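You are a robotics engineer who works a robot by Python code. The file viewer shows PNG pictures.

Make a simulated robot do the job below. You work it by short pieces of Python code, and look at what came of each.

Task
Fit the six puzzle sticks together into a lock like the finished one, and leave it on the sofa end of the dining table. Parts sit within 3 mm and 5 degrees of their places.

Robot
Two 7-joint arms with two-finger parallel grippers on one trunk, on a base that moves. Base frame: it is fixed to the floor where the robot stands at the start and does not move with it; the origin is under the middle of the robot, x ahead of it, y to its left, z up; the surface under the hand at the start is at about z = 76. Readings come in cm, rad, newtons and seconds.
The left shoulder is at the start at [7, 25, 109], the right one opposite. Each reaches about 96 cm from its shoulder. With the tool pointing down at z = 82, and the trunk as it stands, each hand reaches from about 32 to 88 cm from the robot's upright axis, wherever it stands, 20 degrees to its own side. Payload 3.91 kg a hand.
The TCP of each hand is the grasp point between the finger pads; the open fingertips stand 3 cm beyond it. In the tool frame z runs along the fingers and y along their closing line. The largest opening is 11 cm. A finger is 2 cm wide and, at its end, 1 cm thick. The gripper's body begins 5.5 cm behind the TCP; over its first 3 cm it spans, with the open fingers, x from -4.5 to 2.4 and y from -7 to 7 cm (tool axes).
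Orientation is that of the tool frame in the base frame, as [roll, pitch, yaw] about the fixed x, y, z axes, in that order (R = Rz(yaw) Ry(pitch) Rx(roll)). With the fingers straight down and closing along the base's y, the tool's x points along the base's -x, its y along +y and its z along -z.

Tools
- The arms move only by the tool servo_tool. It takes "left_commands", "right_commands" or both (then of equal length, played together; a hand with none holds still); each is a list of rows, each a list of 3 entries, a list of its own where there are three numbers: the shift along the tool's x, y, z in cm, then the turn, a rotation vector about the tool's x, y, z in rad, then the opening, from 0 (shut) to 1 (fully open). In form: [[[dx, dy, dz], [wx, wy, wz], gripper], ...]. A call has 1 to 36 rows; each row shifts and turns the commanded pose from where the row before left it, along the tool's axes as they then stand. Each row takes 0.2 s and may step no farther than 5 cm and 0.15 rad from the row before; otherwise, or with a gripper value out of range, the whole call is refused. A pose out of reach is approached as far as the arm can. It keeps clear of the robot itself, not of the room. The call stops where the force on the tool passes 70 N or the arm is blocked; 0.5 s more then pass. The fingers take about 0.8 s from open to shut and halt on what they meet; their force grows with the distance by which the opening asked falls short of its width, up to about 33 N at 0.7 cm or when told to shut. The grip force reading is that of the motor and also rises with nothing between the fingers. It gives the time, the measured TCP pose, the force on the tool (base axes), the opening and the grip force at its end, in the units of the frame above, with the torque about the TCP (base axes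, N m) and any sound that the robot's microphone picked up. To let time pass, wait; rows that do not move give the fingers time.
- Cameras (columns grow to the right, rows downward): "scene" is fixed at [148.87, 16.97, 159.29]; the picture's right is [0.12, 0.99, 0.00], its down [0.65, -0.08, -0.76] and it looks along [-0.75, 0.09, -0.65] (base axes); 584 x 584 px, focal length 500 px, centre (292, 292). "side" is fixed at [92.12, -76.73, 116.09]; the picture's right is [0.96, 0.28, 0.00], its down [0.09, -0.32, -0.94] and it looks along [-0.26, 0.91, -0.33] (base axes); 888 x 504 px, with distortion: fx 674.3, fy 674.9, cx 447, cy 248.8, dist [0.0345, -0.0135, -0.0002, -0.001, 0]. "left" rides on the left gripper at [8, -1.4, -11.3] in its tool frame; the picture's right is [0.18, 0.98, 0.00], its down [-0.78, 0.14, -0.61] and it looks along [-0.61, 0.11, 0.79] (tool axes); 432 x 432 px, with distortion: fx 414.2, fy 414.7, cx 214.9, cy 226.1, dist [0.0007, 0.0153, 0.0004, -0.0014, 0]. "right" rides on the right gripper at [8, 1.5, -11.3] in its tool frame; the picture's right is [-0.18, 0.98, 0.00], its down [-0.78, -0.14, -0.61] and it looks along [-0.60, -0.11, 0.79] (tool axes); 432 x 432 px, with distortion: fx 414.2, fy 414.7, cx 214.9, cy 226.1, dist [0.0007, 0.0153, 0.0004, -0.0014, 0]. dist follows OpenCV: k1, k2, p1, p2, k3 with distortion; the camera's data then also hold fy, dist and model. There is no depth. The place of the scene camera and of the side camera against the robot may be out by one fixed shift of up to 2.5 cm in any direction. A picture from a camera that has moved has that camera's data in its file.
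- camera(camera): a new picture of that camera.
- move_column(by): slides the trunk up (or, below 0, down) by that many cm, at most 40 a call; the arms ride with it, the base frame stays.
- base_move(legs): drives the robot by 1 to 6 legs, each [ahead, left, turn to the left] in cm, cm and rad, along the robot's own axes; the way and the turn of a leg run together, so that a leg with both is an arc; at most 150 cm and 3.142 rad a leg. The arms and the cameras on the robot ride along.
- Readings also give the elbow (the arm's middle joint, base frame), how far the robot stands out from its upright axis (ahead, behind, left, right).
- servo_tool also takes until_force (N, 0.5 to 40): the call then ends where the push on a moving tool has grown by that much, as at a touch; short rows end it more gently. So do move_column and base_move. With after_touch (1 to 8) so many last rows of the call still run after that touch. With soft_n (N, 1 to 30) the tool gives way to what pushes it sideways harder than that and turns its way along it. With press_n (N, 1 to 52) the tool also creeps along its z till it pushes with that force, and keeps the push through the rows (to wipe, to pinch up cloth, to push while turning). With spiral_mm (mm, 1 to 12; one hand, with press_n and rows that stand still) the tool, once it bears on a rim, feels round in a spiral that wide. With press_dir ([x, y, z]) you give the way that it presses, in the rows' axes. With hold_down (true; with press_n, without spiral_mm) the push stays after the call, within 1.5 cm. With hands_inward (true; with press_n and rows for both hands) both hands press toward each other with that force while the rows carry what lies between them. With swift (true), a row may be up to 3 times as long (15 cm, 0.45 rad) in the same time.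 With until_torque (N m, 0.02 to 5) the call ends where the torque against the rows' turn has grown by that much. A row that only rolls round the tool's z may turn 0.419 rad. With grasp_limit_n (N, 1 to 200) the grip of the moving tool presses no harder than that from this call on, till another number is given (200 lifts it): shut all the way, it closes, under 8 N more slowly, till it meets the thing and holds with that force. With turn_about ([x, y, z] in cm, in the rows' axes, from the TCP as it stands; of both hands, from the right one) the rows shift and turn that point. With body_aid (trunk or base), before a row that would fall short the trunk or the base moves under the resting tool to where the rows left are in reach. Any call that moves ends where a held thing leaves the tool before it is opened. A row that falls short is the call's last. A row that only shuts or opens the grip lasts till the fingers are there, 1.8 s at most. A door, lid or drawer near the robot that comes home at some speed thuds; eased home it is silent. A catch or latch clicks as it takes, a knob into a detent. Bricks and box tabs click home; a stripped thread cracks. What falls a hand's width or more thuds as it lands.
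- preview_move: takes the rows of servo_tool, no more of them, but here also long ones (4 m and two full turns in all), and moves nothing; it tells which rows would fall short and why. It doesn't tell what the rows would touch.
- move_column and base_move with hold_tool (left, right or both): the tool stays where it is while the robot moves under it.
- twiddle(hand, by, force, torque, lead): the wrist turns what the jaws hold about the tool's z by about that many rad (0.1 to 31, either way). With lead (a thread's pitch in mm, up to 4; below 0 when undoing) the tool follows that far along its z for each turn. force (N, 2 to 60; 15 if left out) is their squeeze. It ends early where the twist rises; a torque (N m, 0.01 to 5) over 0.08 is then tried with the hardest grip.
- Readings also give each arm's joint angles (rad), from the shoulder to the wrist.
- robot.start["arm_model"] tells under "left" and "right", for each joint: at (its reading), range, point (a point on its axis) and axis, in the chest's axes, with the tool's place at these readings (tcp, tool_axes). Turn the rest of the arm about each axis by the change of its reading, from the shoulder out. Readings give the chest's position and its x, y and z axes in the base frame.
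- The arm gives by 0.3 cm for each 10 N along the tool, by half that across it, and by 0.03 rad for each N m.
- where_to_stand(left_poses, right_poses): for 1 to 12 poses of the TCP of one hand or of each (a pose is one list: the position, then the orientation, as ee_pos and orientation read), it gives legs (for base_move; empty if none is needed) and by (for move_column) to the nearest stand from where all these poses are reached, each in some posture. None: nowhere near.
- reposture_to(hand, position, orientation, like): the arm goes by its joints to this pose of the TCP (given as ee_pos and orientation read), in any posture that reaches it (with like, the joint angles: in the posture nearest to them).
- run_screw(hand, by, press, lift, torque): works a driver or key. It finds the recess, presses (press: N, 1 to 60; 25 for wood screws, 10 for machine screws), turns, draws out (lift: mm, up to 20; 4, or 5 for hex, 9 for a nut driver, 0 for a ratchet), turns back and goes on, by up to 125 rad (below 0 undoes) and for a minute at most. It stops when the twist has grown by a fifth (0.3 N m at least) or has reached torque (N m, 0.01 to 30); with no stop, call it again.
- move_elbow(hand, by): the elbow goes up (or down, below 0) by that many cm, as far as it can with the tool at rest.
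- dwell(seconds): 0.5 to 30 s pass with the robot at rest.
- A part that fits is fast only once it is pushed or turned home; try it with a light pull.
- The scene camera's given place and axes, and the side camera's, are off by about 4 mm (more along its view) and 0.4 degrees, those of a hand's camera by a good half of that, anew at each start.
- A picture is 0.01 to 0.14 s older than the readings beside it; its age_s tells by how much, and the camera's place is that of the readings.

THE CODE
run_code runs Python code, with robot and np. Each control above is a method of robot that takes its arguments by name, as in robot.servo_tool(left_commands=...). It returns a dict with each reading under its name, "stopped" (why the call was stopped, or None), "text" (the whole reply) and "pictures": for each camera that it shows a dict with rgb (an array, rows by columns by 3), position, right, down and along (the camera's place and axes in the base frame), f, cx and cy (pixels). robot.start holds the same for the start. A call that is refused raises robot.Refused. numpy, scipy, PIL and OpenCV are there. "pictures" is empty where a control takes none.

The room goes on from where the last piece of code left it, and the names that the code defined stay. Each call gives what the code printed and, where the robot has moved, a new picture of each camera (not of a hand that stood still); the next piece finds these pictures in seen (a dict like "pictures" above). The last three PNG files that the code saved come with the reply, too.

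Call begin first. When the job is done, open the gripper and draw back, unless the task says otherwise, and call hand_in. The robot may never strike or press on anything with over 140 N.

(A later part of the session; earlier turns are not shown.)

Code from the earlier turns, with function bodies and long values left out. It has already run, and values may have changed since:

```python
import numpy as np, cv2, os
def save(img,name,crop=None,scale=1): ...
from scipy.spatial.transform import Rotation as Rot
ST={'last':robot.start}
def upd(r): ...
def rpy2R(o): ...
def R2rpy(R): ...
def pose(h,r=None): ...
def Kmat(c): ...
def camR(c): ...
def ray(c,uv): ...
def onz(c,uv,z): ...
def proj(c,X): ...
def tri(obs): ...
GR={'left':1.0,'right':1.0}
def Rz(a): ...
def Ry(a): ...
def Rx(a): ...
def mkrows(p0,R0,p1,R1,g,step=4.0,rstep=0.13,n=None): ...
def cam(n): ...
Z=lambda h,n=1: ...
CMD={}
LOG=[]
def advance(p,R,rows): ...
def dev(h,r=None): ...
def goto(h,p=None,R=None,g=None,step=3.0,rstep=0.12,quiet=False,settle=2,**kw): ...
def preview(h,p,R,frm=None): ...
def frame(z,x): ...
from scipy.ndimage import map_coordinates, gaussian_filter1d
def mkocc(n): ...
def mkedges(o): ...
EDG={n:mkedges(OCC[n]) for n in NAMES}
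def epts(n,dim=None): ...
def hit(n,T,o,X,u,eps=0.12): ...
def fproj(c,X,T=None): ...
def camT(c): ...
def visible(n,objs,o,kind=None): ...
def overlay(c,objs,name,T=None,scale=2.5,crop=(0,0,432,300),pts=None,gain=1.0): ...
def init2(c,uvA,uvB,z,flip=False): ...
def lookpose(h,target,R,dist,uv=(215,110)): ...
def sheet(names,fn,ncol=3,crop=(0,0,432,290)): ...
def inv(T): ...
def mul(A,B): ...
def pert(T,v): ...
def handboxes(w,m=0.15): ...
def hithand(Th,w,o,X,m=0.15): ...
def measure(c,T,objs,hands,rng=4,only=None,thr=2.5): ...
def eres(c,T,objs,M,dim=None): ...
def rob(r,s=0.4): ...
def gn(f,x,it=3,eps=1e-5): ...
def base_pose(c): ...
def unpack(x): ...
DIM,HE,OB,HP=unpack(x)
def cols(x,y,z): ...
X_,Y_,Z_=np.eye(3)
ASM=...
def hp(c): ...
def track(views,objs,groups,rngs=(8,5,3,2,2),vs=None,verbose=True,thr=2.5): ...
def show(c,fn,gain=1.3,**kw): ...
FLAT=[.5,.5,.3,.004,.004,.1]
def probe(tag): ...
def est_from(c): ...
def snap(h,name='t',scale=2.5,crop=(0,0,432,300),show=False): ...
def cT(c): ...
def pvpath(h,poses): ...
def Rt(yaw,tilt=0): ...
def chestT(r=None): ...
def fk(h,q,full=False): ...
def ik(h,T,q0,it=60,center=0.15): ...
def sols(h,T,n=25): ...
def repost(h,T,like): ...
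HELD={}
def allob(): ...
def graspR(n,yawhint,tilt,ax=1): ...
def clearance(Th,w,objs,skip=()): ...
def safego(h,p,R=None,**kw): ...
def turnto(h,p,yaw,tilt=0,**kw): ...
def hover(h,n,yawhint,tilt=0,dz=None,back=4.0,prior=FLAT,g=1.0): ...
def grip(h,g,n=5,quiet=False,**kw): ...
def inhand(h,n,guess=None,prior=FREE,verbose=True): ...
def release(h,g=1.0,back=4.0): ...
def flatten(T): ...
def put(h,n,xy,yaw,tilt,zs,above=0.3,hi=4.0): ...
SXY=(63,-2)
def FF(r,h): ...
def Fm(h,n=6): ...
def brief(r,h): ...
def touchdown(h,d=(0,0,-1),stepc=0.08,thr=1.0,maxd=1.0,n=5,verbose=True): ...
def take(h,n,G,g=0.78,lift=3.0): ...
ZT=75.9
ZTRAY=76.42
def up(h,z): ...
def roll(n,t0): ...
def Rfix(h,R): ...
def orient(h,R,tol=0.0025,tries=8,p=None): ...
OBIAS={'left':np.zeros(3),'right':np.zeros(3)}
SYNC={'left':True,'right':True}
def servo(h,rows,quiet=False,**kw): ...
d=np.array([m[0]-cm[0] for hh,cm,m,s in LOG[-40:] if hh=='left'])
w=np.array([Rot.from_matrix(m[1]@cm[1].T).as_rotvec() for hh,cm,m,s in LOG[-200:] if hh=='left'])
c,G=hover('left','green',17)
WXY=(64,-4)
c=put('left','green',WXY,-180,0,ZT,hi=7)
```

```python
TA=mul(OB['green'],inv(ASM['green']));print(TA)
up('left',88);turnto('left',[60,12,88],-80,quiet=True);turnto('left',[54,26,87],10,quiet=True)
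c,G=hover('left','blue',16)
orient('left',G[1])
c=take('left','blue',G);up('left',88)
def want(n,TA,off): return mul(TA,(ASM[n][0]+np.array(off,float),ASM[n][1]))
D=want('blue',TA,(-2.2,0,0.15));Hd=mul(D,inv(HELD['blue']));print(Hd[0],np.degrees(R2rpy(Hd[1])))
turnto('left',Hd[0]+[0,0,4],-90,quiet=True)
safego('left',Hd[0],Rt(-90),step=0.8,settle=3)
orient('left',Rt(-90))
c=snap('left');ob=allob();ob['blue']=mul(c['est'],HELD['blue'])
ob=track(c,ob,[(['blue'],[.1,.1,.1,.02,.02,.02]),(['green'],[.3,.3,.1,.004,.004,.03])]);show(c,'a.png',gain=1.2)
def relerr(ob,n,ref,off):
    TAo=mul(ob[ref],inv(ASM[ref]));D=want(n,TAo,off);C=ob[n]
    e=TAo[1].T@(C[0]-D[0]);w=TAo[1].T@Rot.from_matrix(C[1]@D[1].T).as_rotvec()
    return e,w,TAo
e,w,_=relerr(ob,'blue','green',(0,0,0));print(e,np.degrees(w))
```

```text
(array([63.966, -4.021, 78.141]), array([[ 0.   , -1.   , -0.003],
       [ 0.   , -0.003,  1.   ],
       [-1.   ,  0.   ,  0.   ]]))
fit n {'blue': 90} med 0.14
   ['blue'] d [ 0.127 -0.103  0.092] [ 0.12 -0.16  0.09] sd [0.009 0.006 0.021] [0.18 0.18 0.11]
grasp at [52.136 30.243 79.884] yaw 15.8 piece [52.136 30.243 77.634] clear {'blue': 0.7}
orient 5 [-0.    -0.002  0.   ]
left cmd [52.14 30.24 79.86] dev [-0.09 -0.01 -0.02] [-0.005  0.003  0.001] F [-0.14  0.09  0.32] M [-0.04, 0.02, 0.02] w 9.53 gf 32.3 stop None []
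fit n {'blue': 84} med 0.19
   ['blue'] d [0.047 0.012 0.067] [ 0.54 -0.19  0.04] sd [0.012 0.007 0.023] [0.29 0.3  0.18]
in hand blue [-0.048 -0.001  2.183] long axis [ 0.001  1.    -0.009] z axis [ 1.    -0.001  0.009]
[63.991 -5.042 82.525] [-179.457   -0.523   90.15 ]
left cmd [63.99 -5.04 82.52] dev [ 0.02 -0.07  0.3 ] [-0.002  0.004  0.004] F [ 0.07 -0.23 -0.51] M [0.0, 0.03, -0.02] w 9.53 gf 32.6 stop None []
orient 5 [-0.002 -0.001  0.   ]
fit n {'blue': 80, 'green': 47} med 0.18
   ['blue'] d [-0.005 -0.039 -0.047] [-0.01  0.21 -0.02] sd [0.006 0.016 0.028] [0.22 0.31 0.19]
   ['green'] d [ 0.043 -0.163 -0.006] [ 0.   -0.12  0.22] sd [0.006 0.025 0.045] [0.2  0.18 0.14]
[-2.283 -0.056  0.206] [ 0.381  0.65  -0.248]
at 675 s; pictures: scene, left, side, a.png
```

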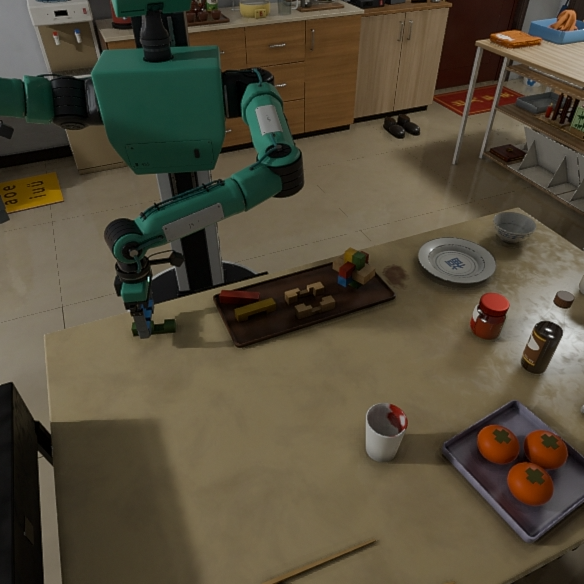

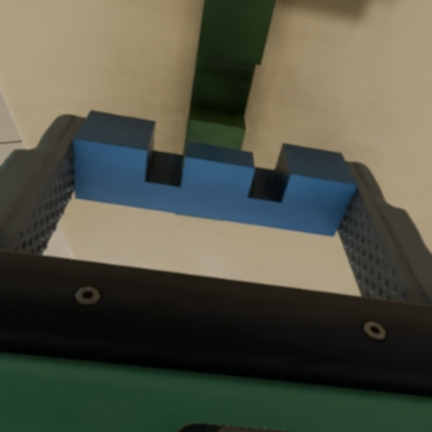

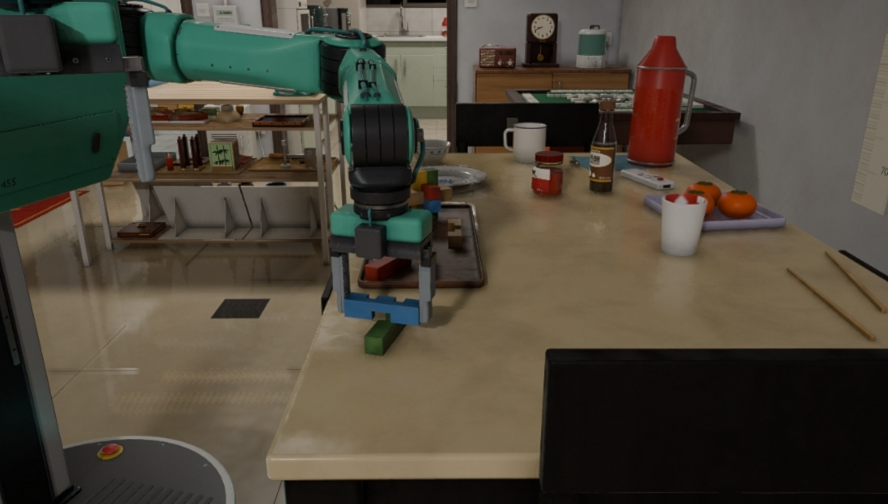

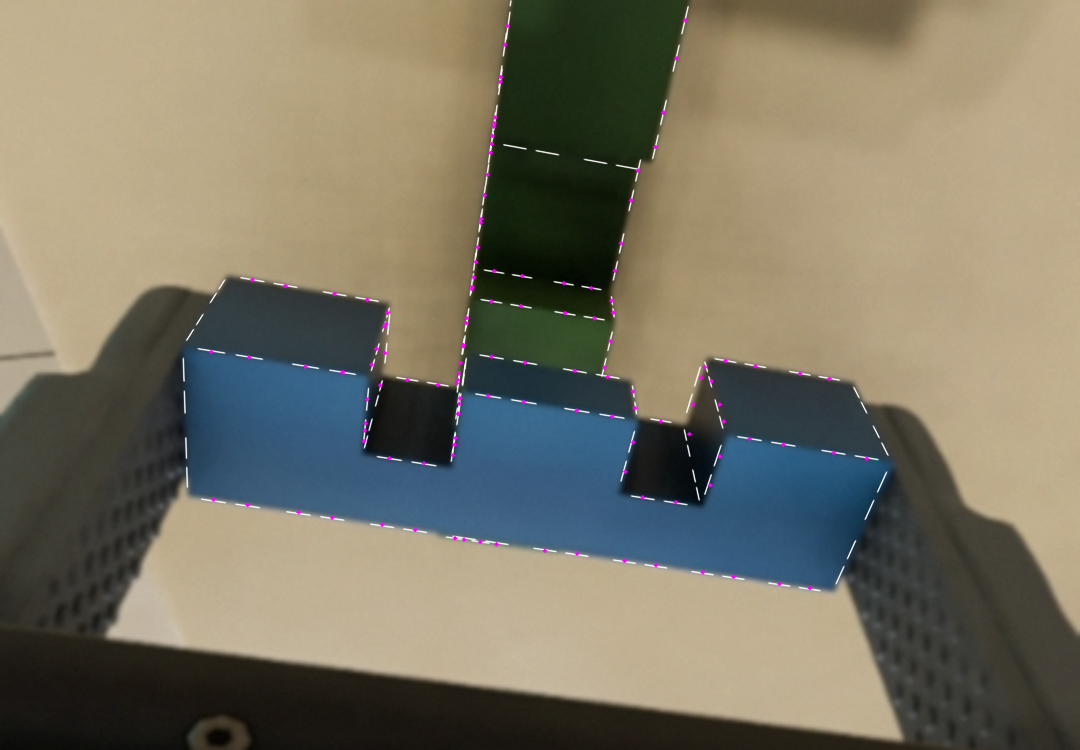

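```python
def measure(c,T,objs,hands,rng=4,only=None,thr=2.5):
    if 'lin' not in c: c['lin']=c['rgb'].astype(np.float32)
    img=c['lin'];H,W=img.shape[:2];out=[];cand=[]
    ts=np.arange(-rng-2,rng+2.01,0.25);ss=np.linspace(-1,1,5)
    for n,(p,R) in objs.items():
        if only and n not in only and min(np.linalg.norm(p-objs[m][0]) for m in only)>12: continue
        k=n.split('_')[0];E=EDG[k];X=epts(k)@R.T+p
        v=visible(n,objs,T[0])
        for Th,w in hands: v&=~hithand(Th,w,T[0],X)
        v&=((X-T[0])@T[1][:,2]>2)
        if not v.any(): continue
        idx=np.where(v)[0];uv=fproj(c,X[idx],T);d=fproj(c,X[idx]+0.18*E['d'][idx]@R.T,T)-uv
        cand+=[(n,i,q,dd) for i,q,dd in zip(idx,uv,d)]
    if not cand: return {}
    Q=np.array([o[2] for o in cand]);DD=np.array([o[3] for o in cand]);LL=np.linalg.norm(DD,axis=1);DN=DD/LL[:,None]
    for (n,i,q,dd),L,dn in zip(cand,LL,DN):
        if only and n not in only: continue
        if L<0.8 or not(5<q[0]<W-5 and 5<q[1]<H-5): continue
        nn=np.array([-dn[1],dn[0]]);sep=np.abs((Q-q)@nn)
        amb=((np.abs(DN@dn)>0.8)&(np.abs((Q-q)@dn)<L+1.6*LL)&(sep>0.5)&(sep<3.5)).any()
        G=q[None,None]+ts[:,None,None]*nn+ss[None,:,None]*dd
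        pr=np.stack([map_coordinates(img[...,ch],[G[...,1],G[...,0]],order=1,mode='nearest').mean(1) for ch in range(3)],1)
        g=np.linalg.norm(gaussian_filter1d(pr,2.5,axis=0,order=1,mode='nearest'),axis=1)*4
        pk=[j for j in range(8,len(ts)-8) if g[j]>=g[j-1] and g[j]>g[j+1] and g[j]>thr]
        if not pk: continue
        j=max(pk,key=lambda j:g[j]**0.5*np.exp(-(ts[j]/(rng*0.8))**2))
        t=ts[j]+0.25*0.5*(g[j-1]-g[j+1])/(g[j-1]-2*g[j]+g[j+1])
        out.append((n,i,q+t*nn,nn,min(1,g[j]/10)*(0.3 if amb else 1)*min(1,(L/3)**0.5)))
    M={}
    for n in set(o[0] for o in out):
        s=[o for o in out if o[0]==n];M[n]=tuple(np.array([o[a] for o in s]) for a in (1,2,3,4))
    return M
def see(h,n,refs,sref=[.15,.15,.15,.003,.003,.02],sh=[.04,.03,.04,.01,.01,.01],verbose=False,name='t'):
    c=snap(h,name);ob=allob();ob[n]=mul(c['est'],HELD[n])
    ob=track(c,ob,[([n],sh),(refs,sref)],verbose=verbose,rngs=(6,4,2,2))
    e,w,TAo=relerr(ob,n,refs[0],(0,0,0));print('rel',n,e,np.degrees(w).round(2));return c,e,w,TAo
def rel(h,d,step=0.3,settle=5,R=None): return goto(h,CMD[h][0]+np.array(d),R,step=step,quiet=True,settle=settle)
SYNC['left']=False
F0=Fm('left',10);print(F0)
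c,e,w,TAo=see('left','blue',['green'],verbose=True)
for i in range(5):
    rel('left',TAo[1]@((np.array([-1.45,0,0.15])-e)*(1 if i==0 else np.array([0.5,0.7,0.5]))))
    c,e,w,TAo=see('left','blue',['green'])
    if abs(e[1])<0.02: break
show(c,'a.png',gain=1.2);print(Fm('left')-F0)
```

```text
[ 0.17  0.03 -0.2 ]
fit n {'blue': 81, 'green': 44} med 0.17
   ['blue'] d [-0.003 -0.022 -0.017] [-0.03  0.15  0.01] sd [0.008 0.013 0.023] [0.21 0.31 0.18]
   ['green'] d [ 0.049 -0.162 -0.012] [ 0.   -0.07  0.26] sd [0.007 0.028 0.059] [0.17 0.15 0.16]
rel blue [-2.319 -0.046  0.216] [ 0.39  0.67 -0.36]
rel blue [-1.414  0.029  0.087] [ 0.3   0.66 -0.34]
rel blue [-1.427  0.015  0.244] [ 0.25  0.68 -0.42]
[-0.06 -0.23  0.17]
at 682 s; pictures: scene, left, side, a.png
```

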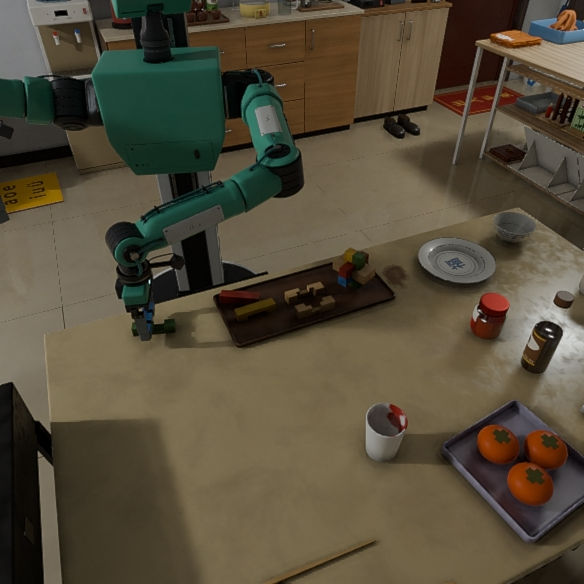

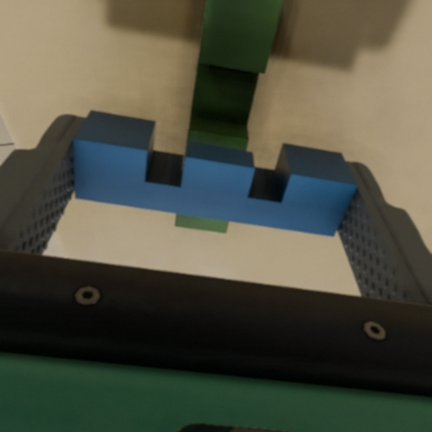

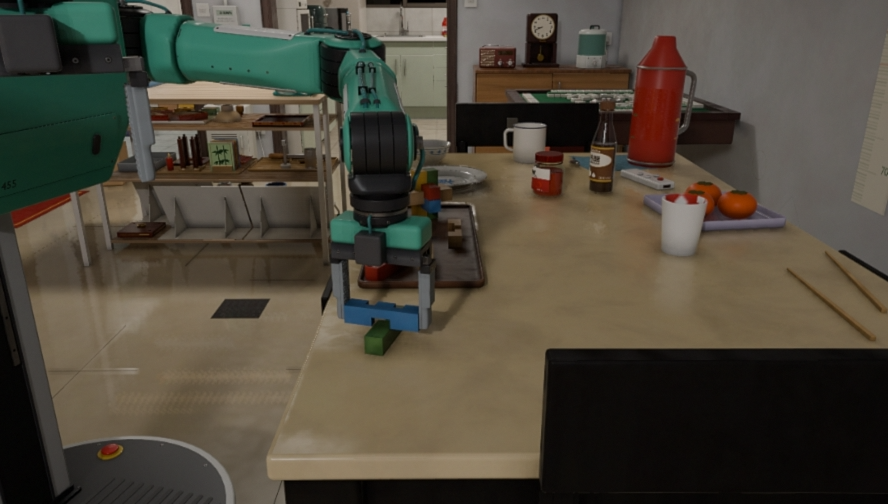

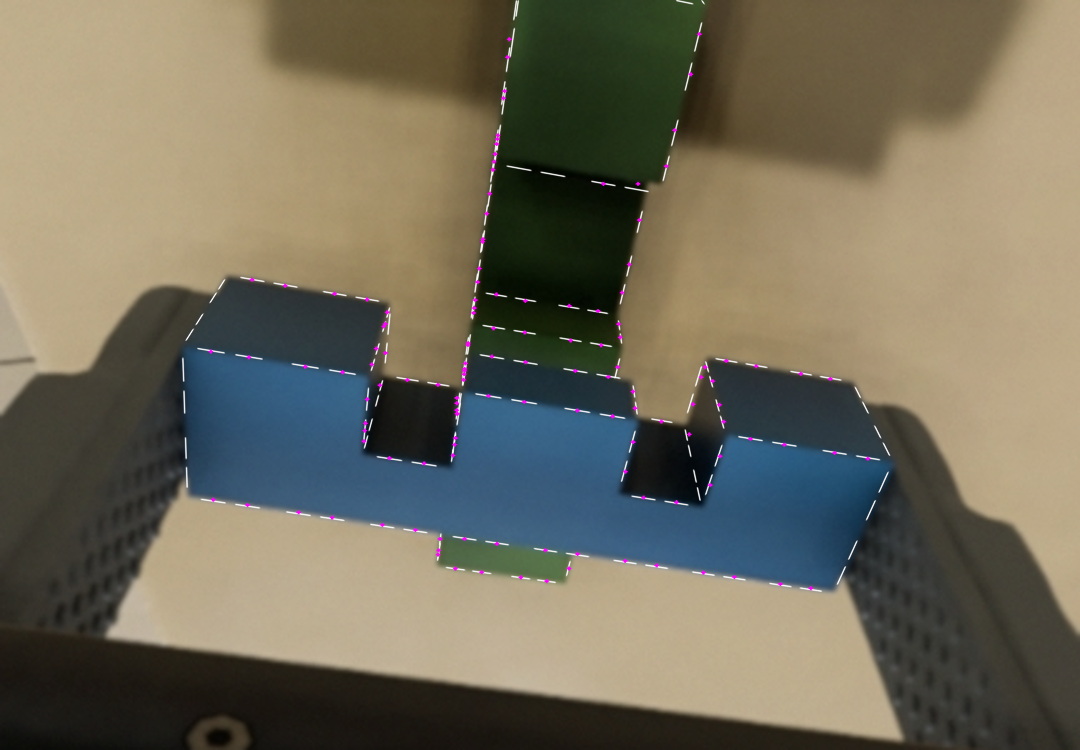

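```python
for i in range(8):
    d=min(0.3,-e[0]+0.08)
    r=rel('left',TAo[1]@np.array([d,0,0]),step=0.1);f=FF(r,'left')-F0
    print('F',f,r['left_moment'],end=' ')
    c,e,w,TAo=see('left','blue',['green'])
    if np.linalg.norm(f)>1.0: break
show(c,'a.png',gain=1.2)
```

```text
F [-0.05  0.14  0.22] [-0.04, -0.04, 0.02] rel blue [-1.17   0.004  0.162] [ 0.15  0.62 -0.49]
F [-0.32  0.13 -0.05] [0.0, 0.01, -0.03] rel blue [-0.841  0.005  0.045] [ 0.2   0.63 -0.42]
F [-0.38 -0.2  -0.18] [0.03, 0.01, -0.01] rel blue [-0.509 -0.011  0.093] [ 0.19  0.64 -0.45]
F [-0.24 -0.05 -0.38] [-0.01, 0.01, -0.01] rel blue [-0.235 -0.016 -0.011] [ 0.19  0.63 -0.53]
F [-0.13 -0.38  2.29] [0.0, 0.01, 0.02] rel blue [-0.01  -0.024  0.023] [ 0.16  0.53 -0.53]
at 691 s; pictures: scene, left, side, a.png
```

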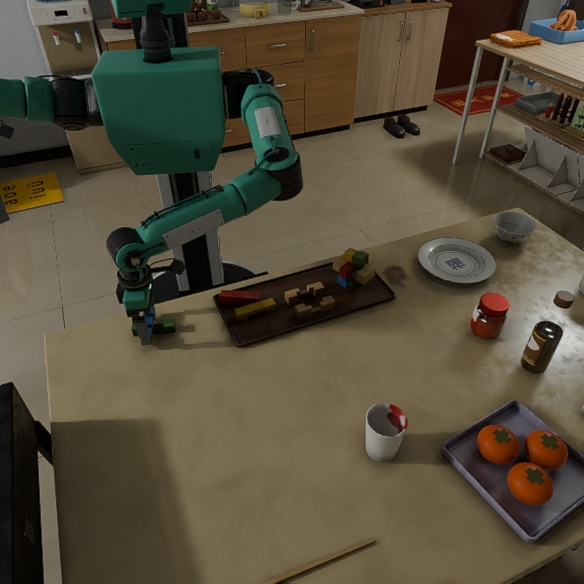

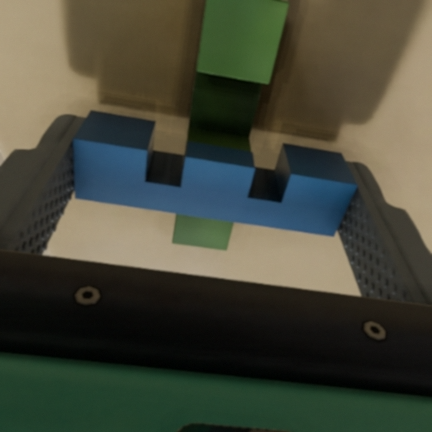

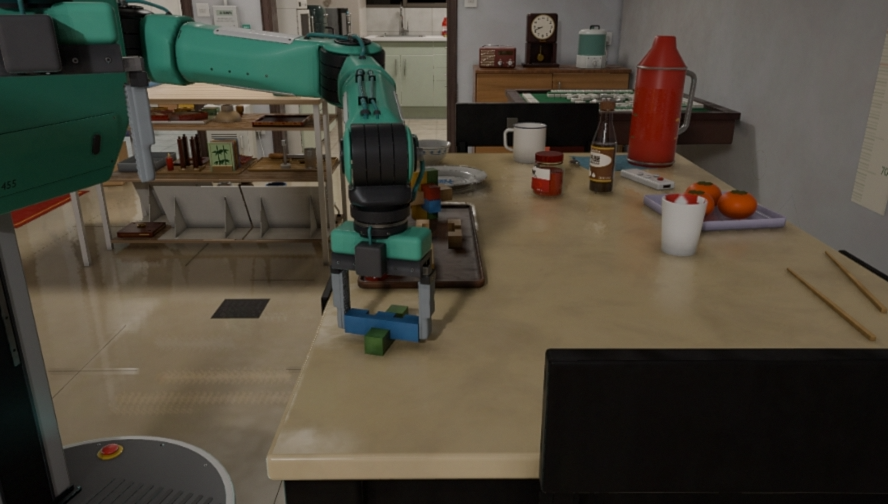

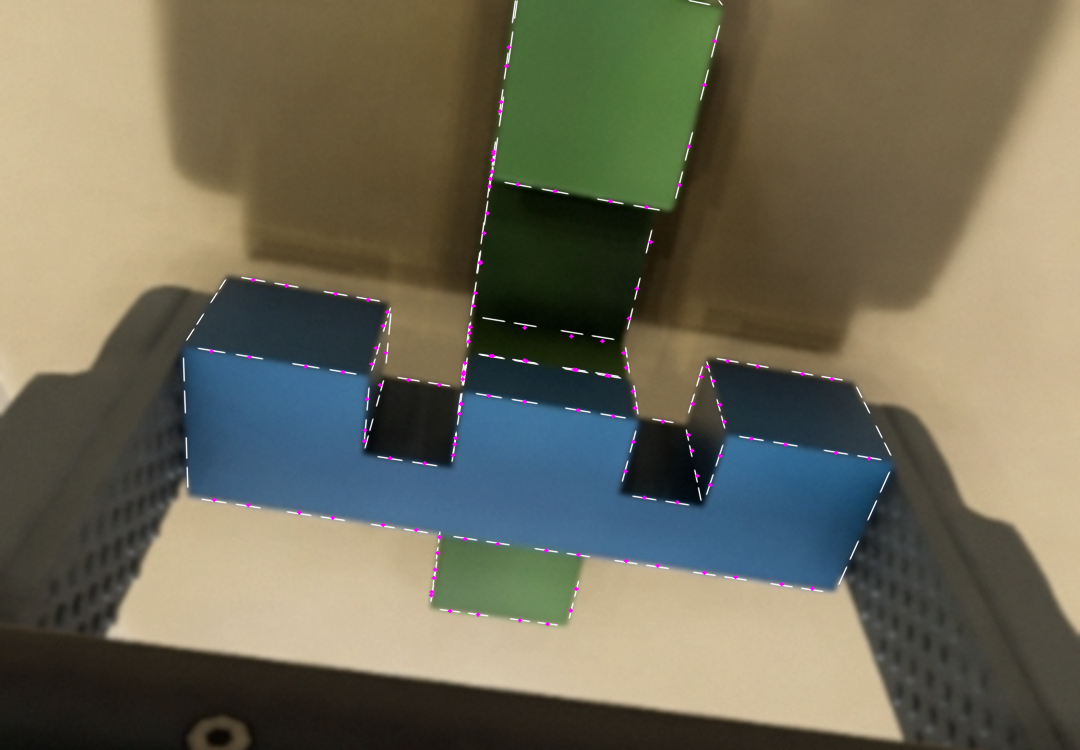

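```python
rel('left',TAo[1]@np.array([-0.2,0,0.0]),step=0.1)
rel('left',TAo[1]@np.array([0,0,0.22]),step=0.1)
c,e,w,TAo=see('left','blue',['green'])
ok,f=touchdown('left',maxd=0.5)
c,e,w,TAo=see('left','blue',['green']);OB['blue']=c['ob']['blue'];OB['green']=c['ob']['green']
release('left');HELD.pop('blue');SYNC['left']=True
c=snap('left');ob=track(c,allob(),[(['blue'],FLAT),(['green'],FLAT)]);OB['blue']=flatten(ob['blue']);OB['green']=flatten(ob['green'])
e,w,TA=relerr(ob,'blue','green',(0,0,0));print(e,np.degrees(w));show(c,'a.png',gain=1.2)
```

```text
rel blue [-0.075  0.006  0.241] [ 0.28  0.65 -0.43]
touch [0.9, 0.8, 4.4] [-0.17  0.96  4.41] [63.97  -4.871 80.193]
rel blue [-0.044 -0.001  0.233] [ 0.16  0.57 -0.59]
fit n {'blue': 95, 'green': 46} med 0.16
   ['blue'] d [-0.052 -0.031  0.043] [ 0.01  0.08 -0.09] sd [0.006 0.011 0.023] [0.17 0.19 0.12]
   ['green'] d [-0.058 -0.06   0.11 ] [-0.05 -0.05 -0.09] sd [0.009 0.024 0.055] [0.22 0.21 0.13]
[ 0.023 -0.01   0.26 ] [ 0.153  0.515 -0.455]
at 706 s; pictures: scene, left, side, a.png
```

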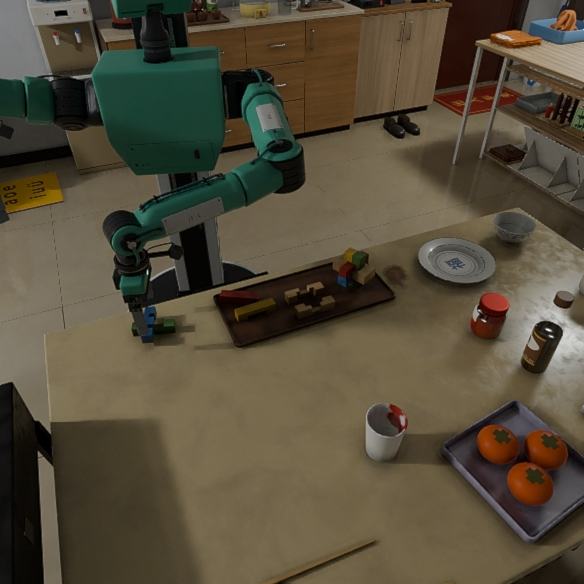

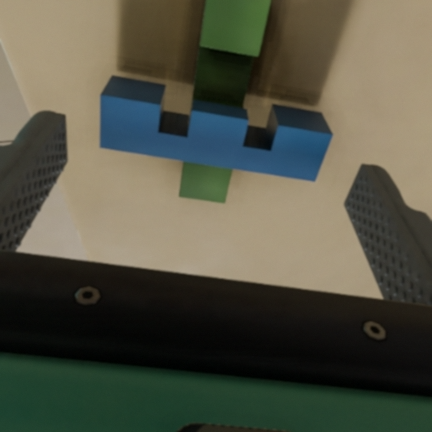

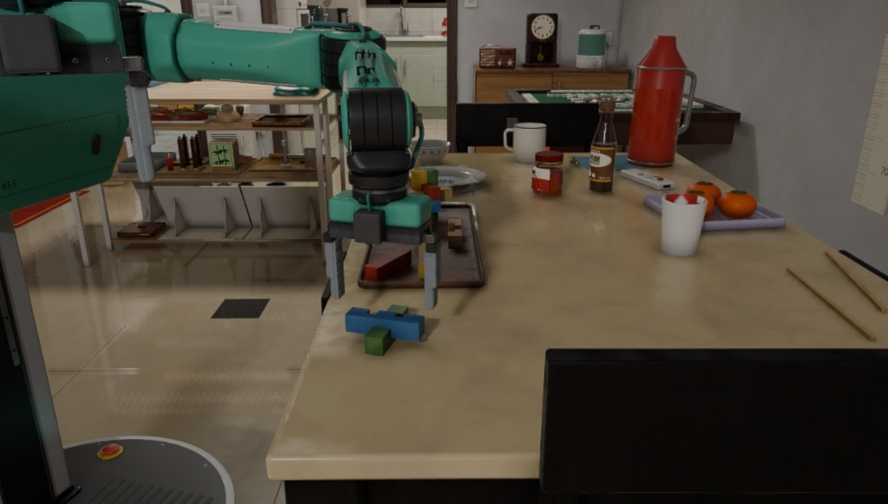

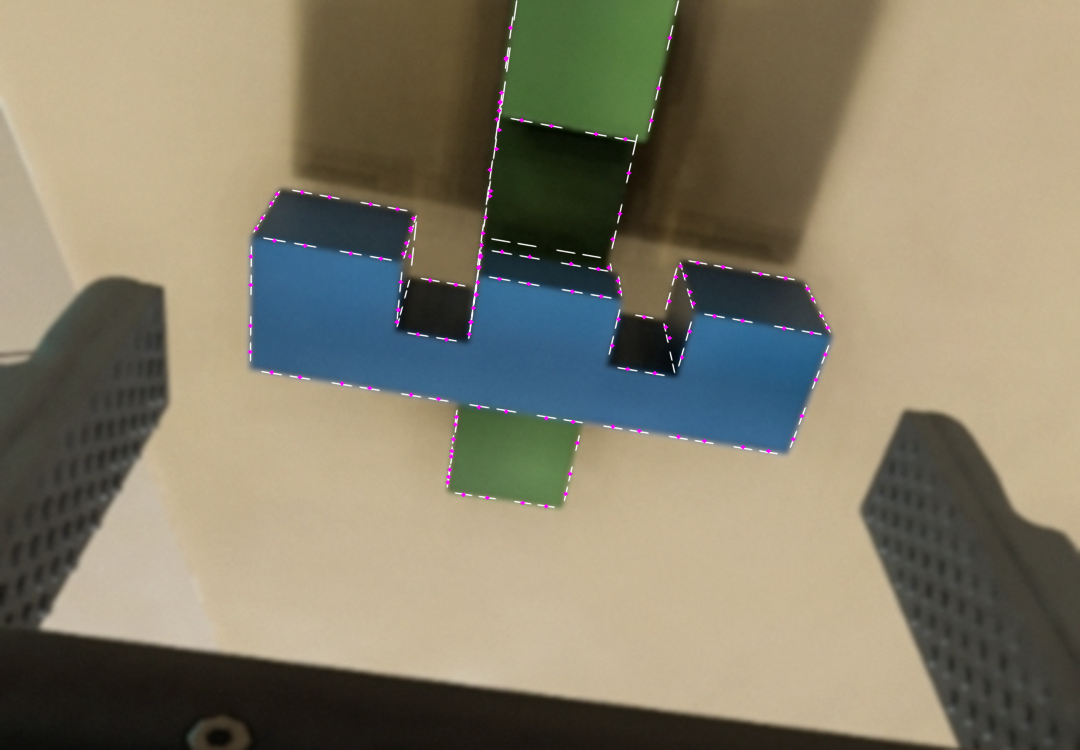

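```python
up('left',88);turnto('left',[61,16,87],10,quiet=True)
c,G=hover('left','yellow',18)
Rp=Rz(np.radians(-18))@OB['yellow'][1];Dw=want('yellow',TA,(0,0,0))
if Rp[:,1]@Dw[1][:,1]<0: OB['yellow']=(OB['yellow'][0],OB['yellow'][1]@Rz(np.pi))
OB['yellow']=flatten(OB['yellow'])
orient('left',G[1])
c=take('left','yellow',G);show(c,'b.png');up('left',88)
D=want('yellow',TA,(-2.2,0,0));Hd=mul(D,inv(HELD['yellow']));print(Hd[0],np.degrees(R2rpy(Hd[1])))
yw=np.degrees(np.arctan2(TA[1][1,2],TA[1][0,2]))-90;print(yw)
turnto('left',Hd[0]+[0,0,4],yw,quiet=True)
safego('left',Hd[0],Rt(yw),step=0.8,settle=3)
orient('left',Rt(yw));SYNC['left']=False
c,e,w,TAo=see('left','yellow',['green','blue'],verbose=True);show(c,'a.png',gain=1.2)
```

```text
fit n {'yellow': 70} med 0.13
   ['yellow'] d [ 0.125 -0.031  0.083] [ 0.11 -0.26  0.16] sd [0.011 0.009 0.024] [0.21 0.19 0.13]
grasp at [61.6   19.528 79.89 ] yaw 18.3 piece [61.6   19.528 77.64 ] clear {'n1': 1.32, 'yellow': 0.7}
orient 1 [ 0.    -0.002 -0.001]
left cmd [61.62 19.52 79.89] dev [ 0.06 -0.   -0.01] [-0.001  0.004 -0.   ] F [0.01 0.16 0.47] M [0.13, 0.01, -0.02] w 9.49 gf 31.7 stop None []
fit n {'yellow': 60} med 0.15
   ['yellow'] d [-0.041 -0.024  0.014] [ 0.69 -1.    0.13] sd [0.016 0.014 0.03 ] [0.64 0.36 0.35]
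in hand yellow [ 0.046 -0.009  2.236] long axis [ 0.002  1.    -0.006] z axis [-0.02   0.006  1.   ]
[64.058 -4.051 83.822] [-179.604   -1.074 -179.89 ]
0.24255762120937163
left cmd [64.06 -4.05 83.82] dev [ 0.14 -0.02 -0.06] [-0.003 -0.     0.003] F [ 0.44 -0.22 -0.13] M [0.02, 0.01, -0.03] w 9.49 gf 32.3 stop None []
orient 7 [ 0.001 -0.005  0.001]
fit n {'blue': 40, 'green': 47, 'yellow': 58} med 0.20
   ['yellow'] d [ 0.025  0.005 -0.055] [-0.16  0.71  0.04] sd [0.014 0.017 0.024] [0.39 0.24 0.23]
   ['green', 'blue'] d [0.058 0.091 0.074] [-0.04 -0.11 -0.06] sd [0.01  0.006 0.024] [0.14 0.13 0.09]
rel yellow [-2.05  -0.125 -0.09 ] [-0.31 -0.26 -0.63]
at 740 s; pictures: scene, left, side, b.png, a.png
```

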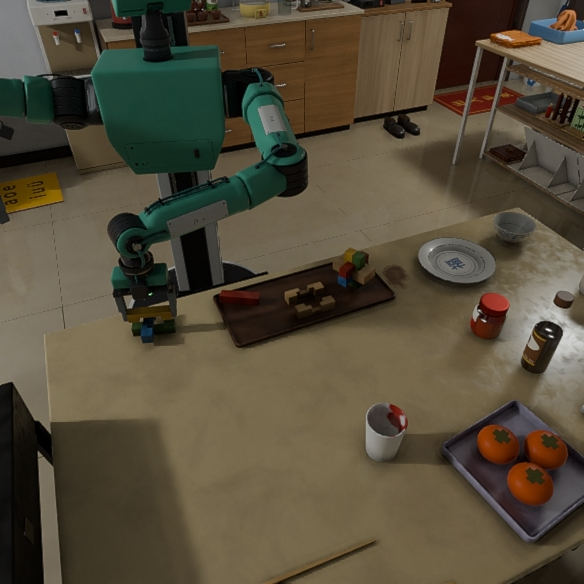

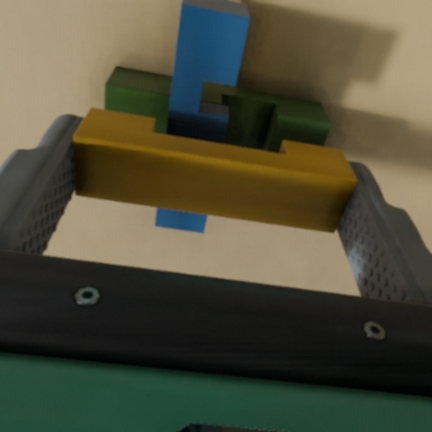

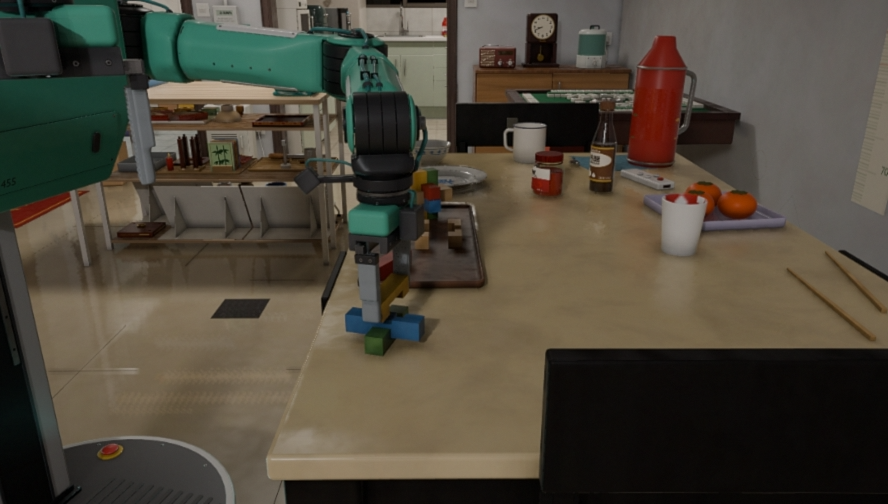

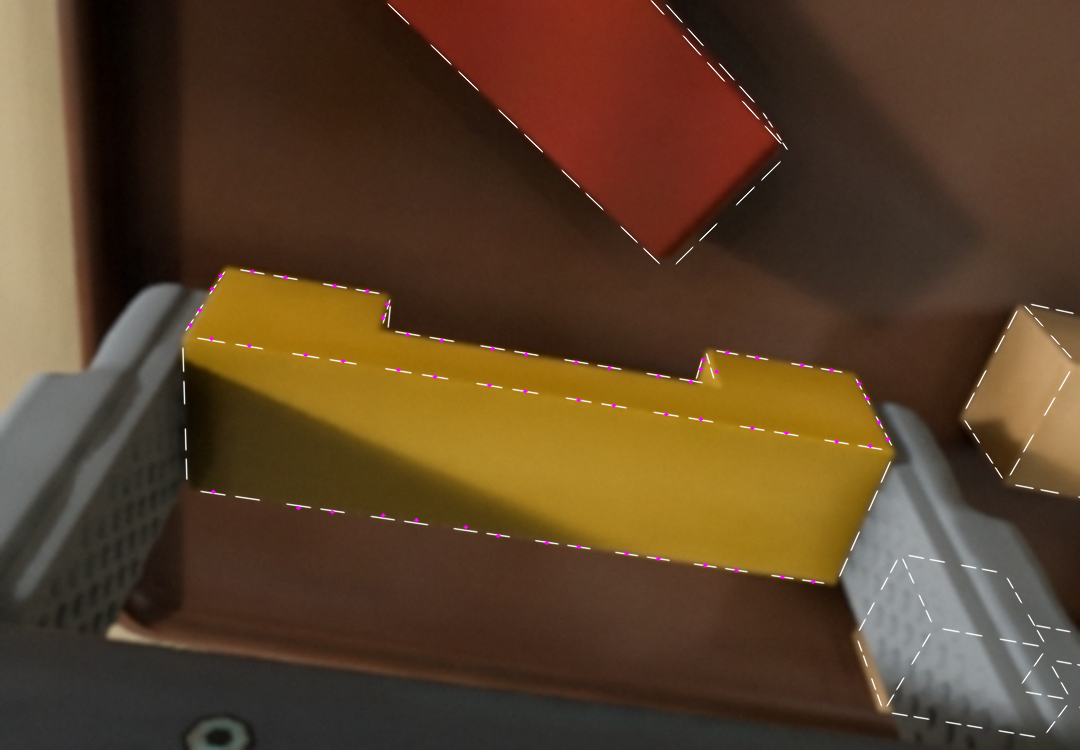

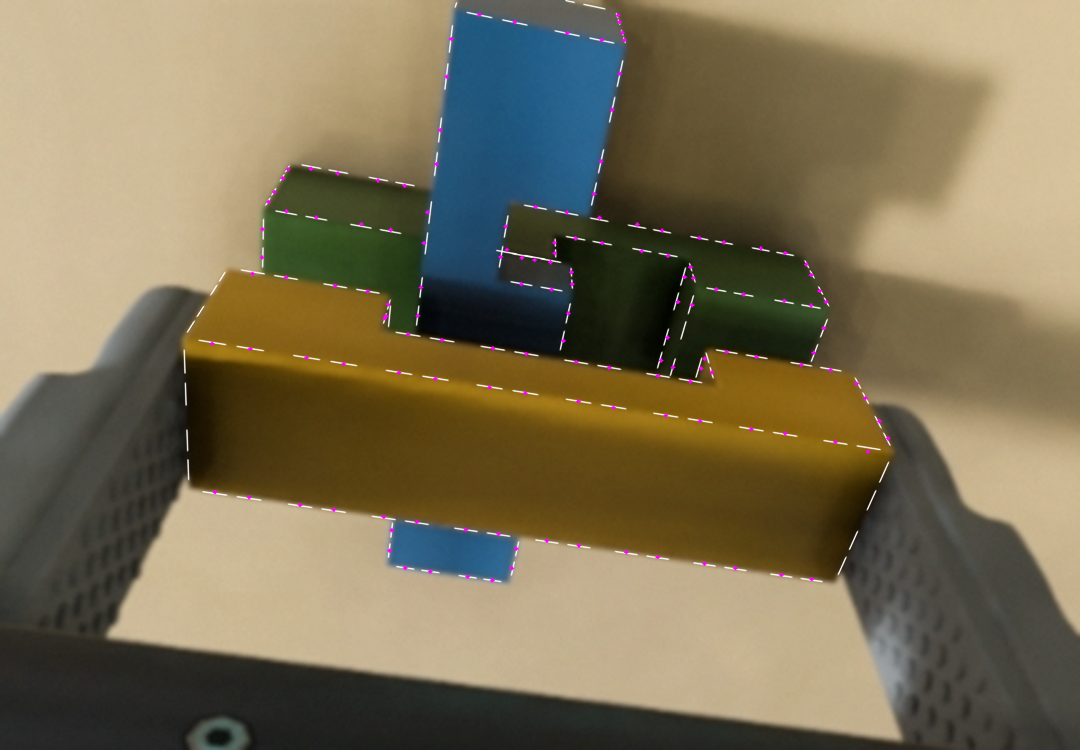

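```python
HELD['yellow']=mul(inv(c['est']),c['ob']['yellow']);OB['green']=c['ob']['green'];OB['blue']=c['ob']['blue']
F0=Fm('left',10)
for tgt in (-1.45,-0.9,-0.3):
    r=rel('left',TAo[1]@((np.array([tgt,0,0])-e)*[1,.7,.7]),step=0.15);f=FF(r,'left')-F0;print('F',f,end=' ')
    c,e,w,TAo=see('left','yellow',['green','blue'])
    if np.linalg.norm(f)>1: break
else:
    ok,f=touchdown('left',maxd=0.7,stepc=0.1)
    c,e,w,TAo=see('left','yellow',['green','blue'])
show(c,'a.png',gain=1.2)
```

```text
F [-0.02 -0.46  0.07] rel yellow [-1.39  -0.011 -0.052] [-0.46 -0.45 -0.4 ]
F [-0.11  0.03 -0.13] rel yellow [-0.978 -0.038  0.01 ] [-0.43 -0.44 -0.33]
F [0.22 0.15 0.25] rel yellow [-0.296  0.04  -0.024] [-0.47 -0.46 -0.22]
touch [-0.1, 0.2, 0.2, 0.2, 3.1] [ 0.14 -0.07  3.1 ] [63.97  -3.964 81.54 ]
rel yellow [ 0.083  0.013 -0.031] [-0.57 -0.49 -0.23]
at 759 s; pictures: scene, left, side, a.png
```

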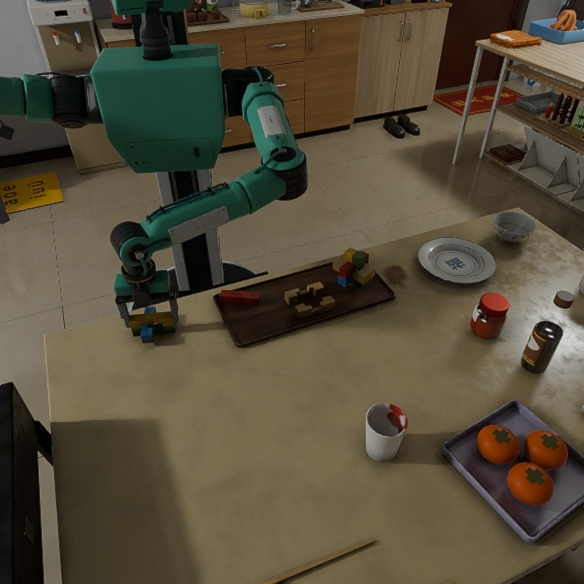

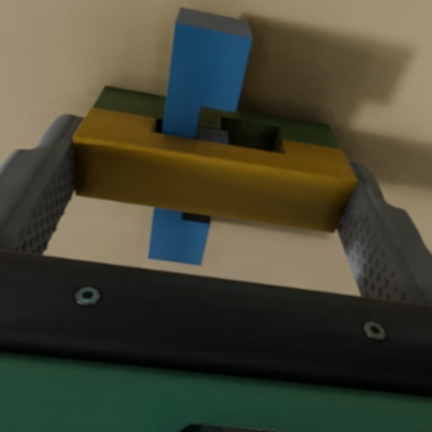

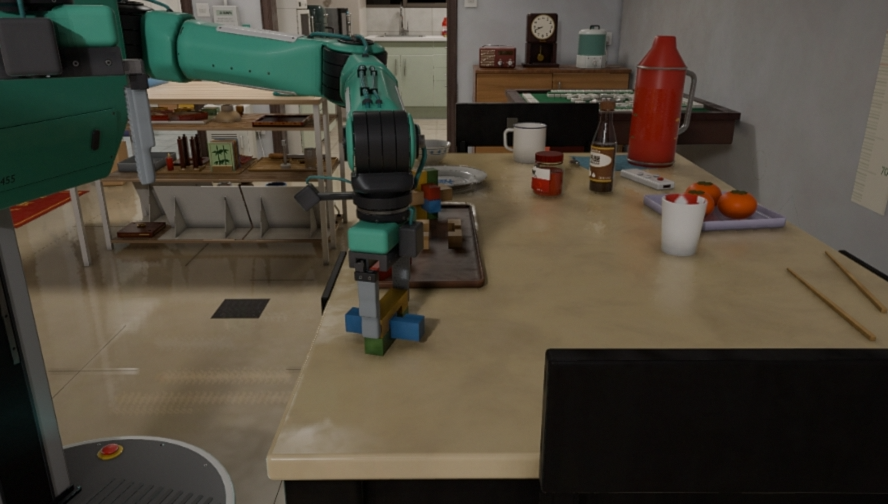

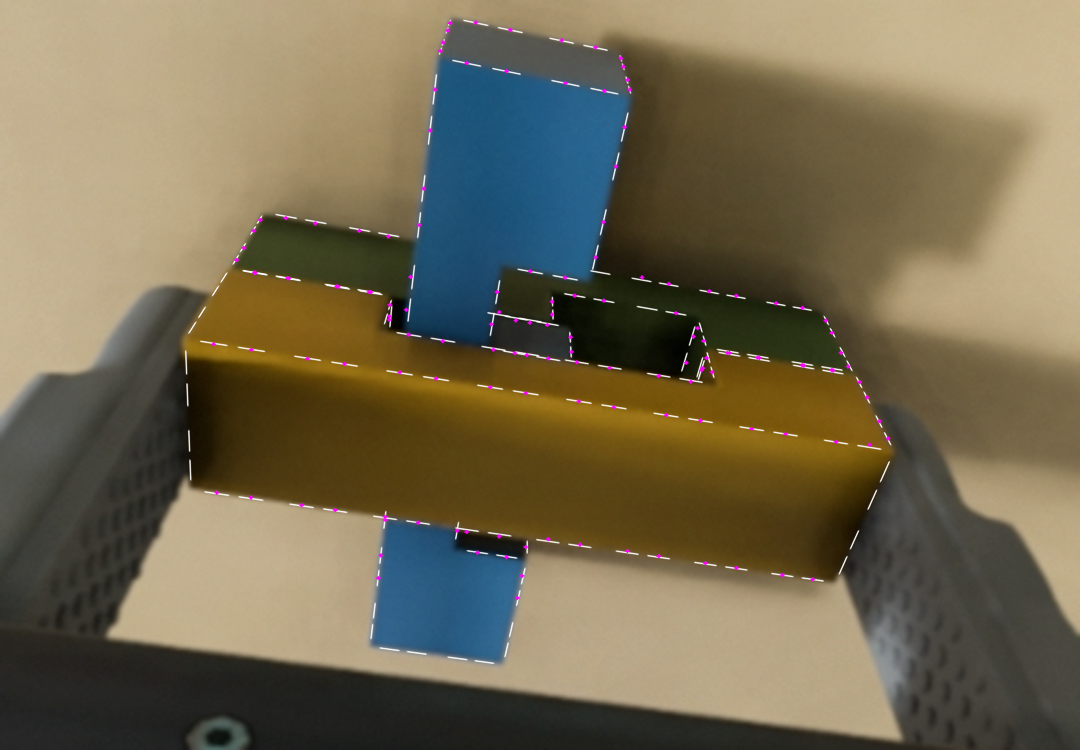

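```python
OB['yellow']=c['ob']['yellow'];OB['green']=c['ob']['green'];OB['blue']=c['ob']['blue']
rel('left',[0,0,0.06])
release('left',g=0.96,back=0);HELD.pop('yellow')
r=rel('left',[0,0,-2.2],step=0.3);brief(r,'left')
r=servo('left',[[[0,0,0],[0,0,0],float(v)] for v in np.linspace(0.96,0.83,5)[1:]]+[[[0,0,0],[0,0,0],0.83]]*5)
release('left',g=1.0,back=6);SYNC['left']=True
c=snap('left','core0');ob=track(c,allob(),[(['blue'],FLAT),(['green'],FLAT),(['yellow'],FLAT)])
for n in ('blue','green','yellow'): OB[n]=ob[n]
for n in ('blue','yellow'):
    e,w,TA=relerr(ob,n,'green',(0,0,0));print(n,e,np.degrees(w))
show(c,'a.png',gain=1.2)
```

```text
left cmd [63.97 -3.96 79.4 ] dev [ 0.   -0.06  0.14] [0.    0.008 0.002] F [ 0.01 -0.03 -0.03] M [0.01, 0.03, 0.04] w 10.51 gf 0.1 stop None []
left cmd [63.97 -3.96 79.4 ] dev [ 0.01 -0.04  0.15] [-0.002  0.006  0.002] F [ 0.02 -0.15  0.13] M [-0.02, 0.01, 0.01] w 9.55 gf 18.8 stop None []
fit n {'blue': 43, 'green': 41, 'yellow': 70} med 0.14
   ['blue'] d [ 0.016 -0.027 -0.011] [ 0.01 -0.   -0.19] sd [0.02  0.007 0.042] [0.22 0.21 0.1 ]
   ['green'] d [ 0.028 -0.001 -0.063] [-0.01 -0.09  0.16] sd [0.024 0.014 0.073] [0.22 0.21 0.16]
   ['yellow'] d [-0.003  0.018  0.031] [ 0.03  0.09 -0.45] sd [0.011 0.008 0.024] [0.22 0.19 0.14]
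blue [-0.03   0.004  0.235] [ 0.503 -0.013  0.089]
yellow [-0.011  0.039 -0.012] [ 0.036 -0.522 -0.052]
at 771 s; pictures: scene, left, side, a.png
```

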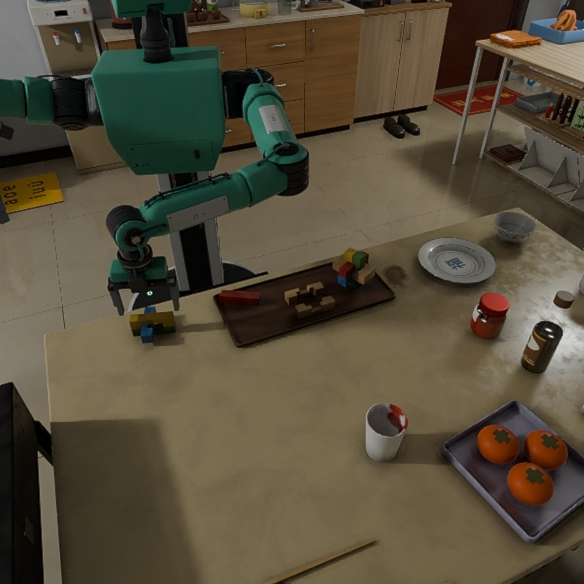

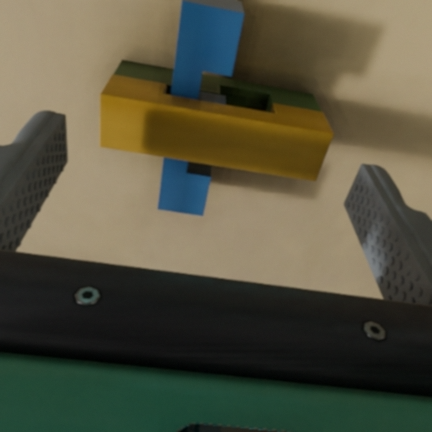

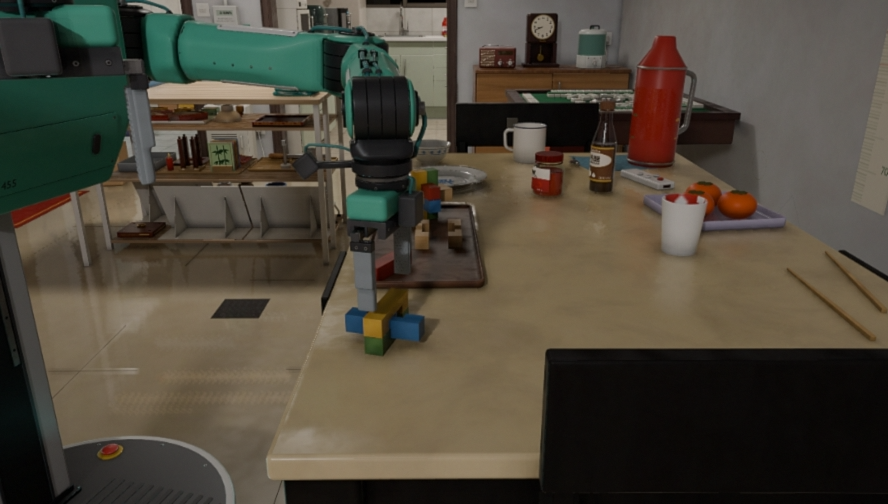

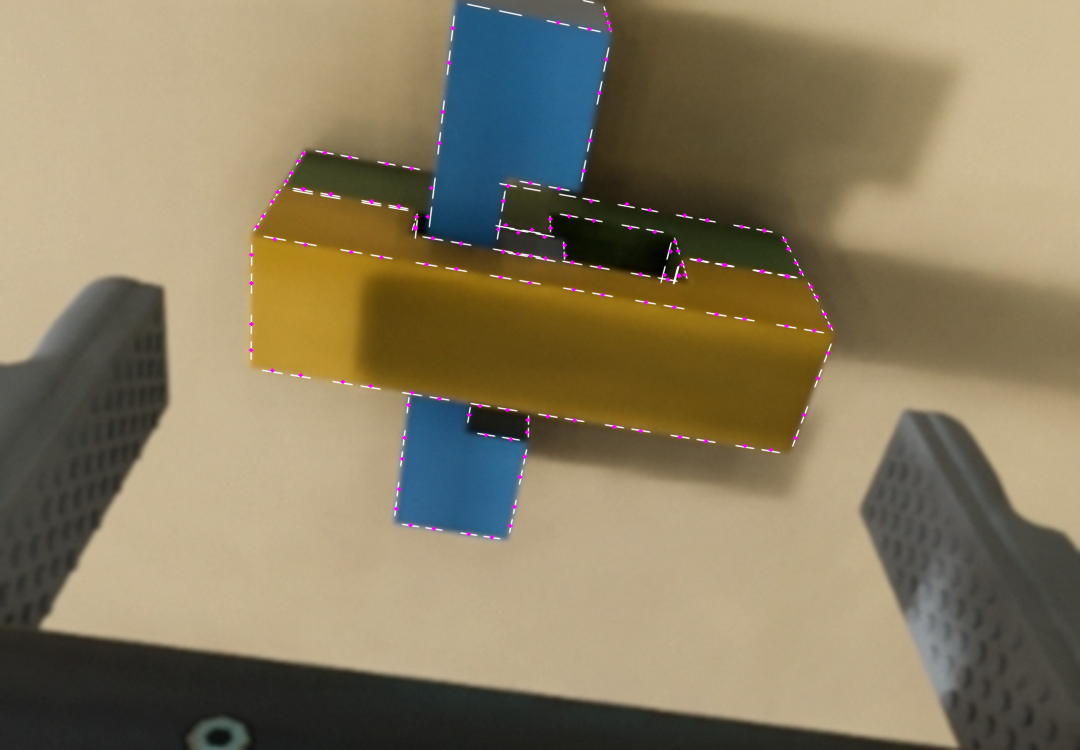

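```python
up('left',90);turnto('left',[58,26,92],17,quiet=True)
TA=mul(flatten(OB['green']),inv(ASM['green']));TA=(TA[0]+[0,0,0],TA[1]);print(TA)
GF=(np.array([-0.95,0,-3.95]),cols(Z_,-Y_,X_))
Hf=mul(TA,GF);yw=np.degrees(np.arctan2(Hf[1][1,0],Hf[1][0,0]))-180;print(Hf[0],yw)
d=np.array([m[0]-cm[0] for hh,cm,m,s in LOG if hh=='right']);print(d[-6:].mean(0))
turnto('right',Hf[0]+[0,-3,15],yw,g=0.5,quiet=True)
safego('right',Hf[0]+[0,2.5,8],Rt(yw),step=1.5,settle=3);orient('right',Rt(yw))
c=snap('right','core1');ob=track(c,allob(),[(['blue','green','yellow'],FLAT)]);show(c,'a.png',gain=1.2)
print(ST['last']['right_joint angles'])
```

```text
(array([64.019, -4.013, 78.163]), array([[-0.   , -1.   , -0.005],
       [ 0.   , -0.005,  1.   ],
       [-1.   ,  0.   ,  0.   ]]))
[64.039 -7.963 79.113] -89.69962776240166
[-0.058 -0.044  0.028]
right cmd [64.04 -5.46 87.11] dev [-0.06 -0.08  0.09] [-0.001  0.003  0.002] F [-0.02  0.02  0.19] M [0.01, -0.01, -0.02] w 5.48 gf 0.1 stop None []
orient 7 [ 0.    -0.001  0.002]
fit n {'blue': 81, 'green': 26, 'yellow': 52} med 0.16
   ['blue', 'green', 'yellow'] d [0.034 0.041 0.088] [-0.09  0.02  0.09] sd [0.007 0.012 0.03 ] [0.18 0.15 0.09]
[1.834, 0.304, -2.033, 1.473, -1.271, 1.225, -0.518]
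at 788 s; pictures: scene, right, left, side, a.png
```

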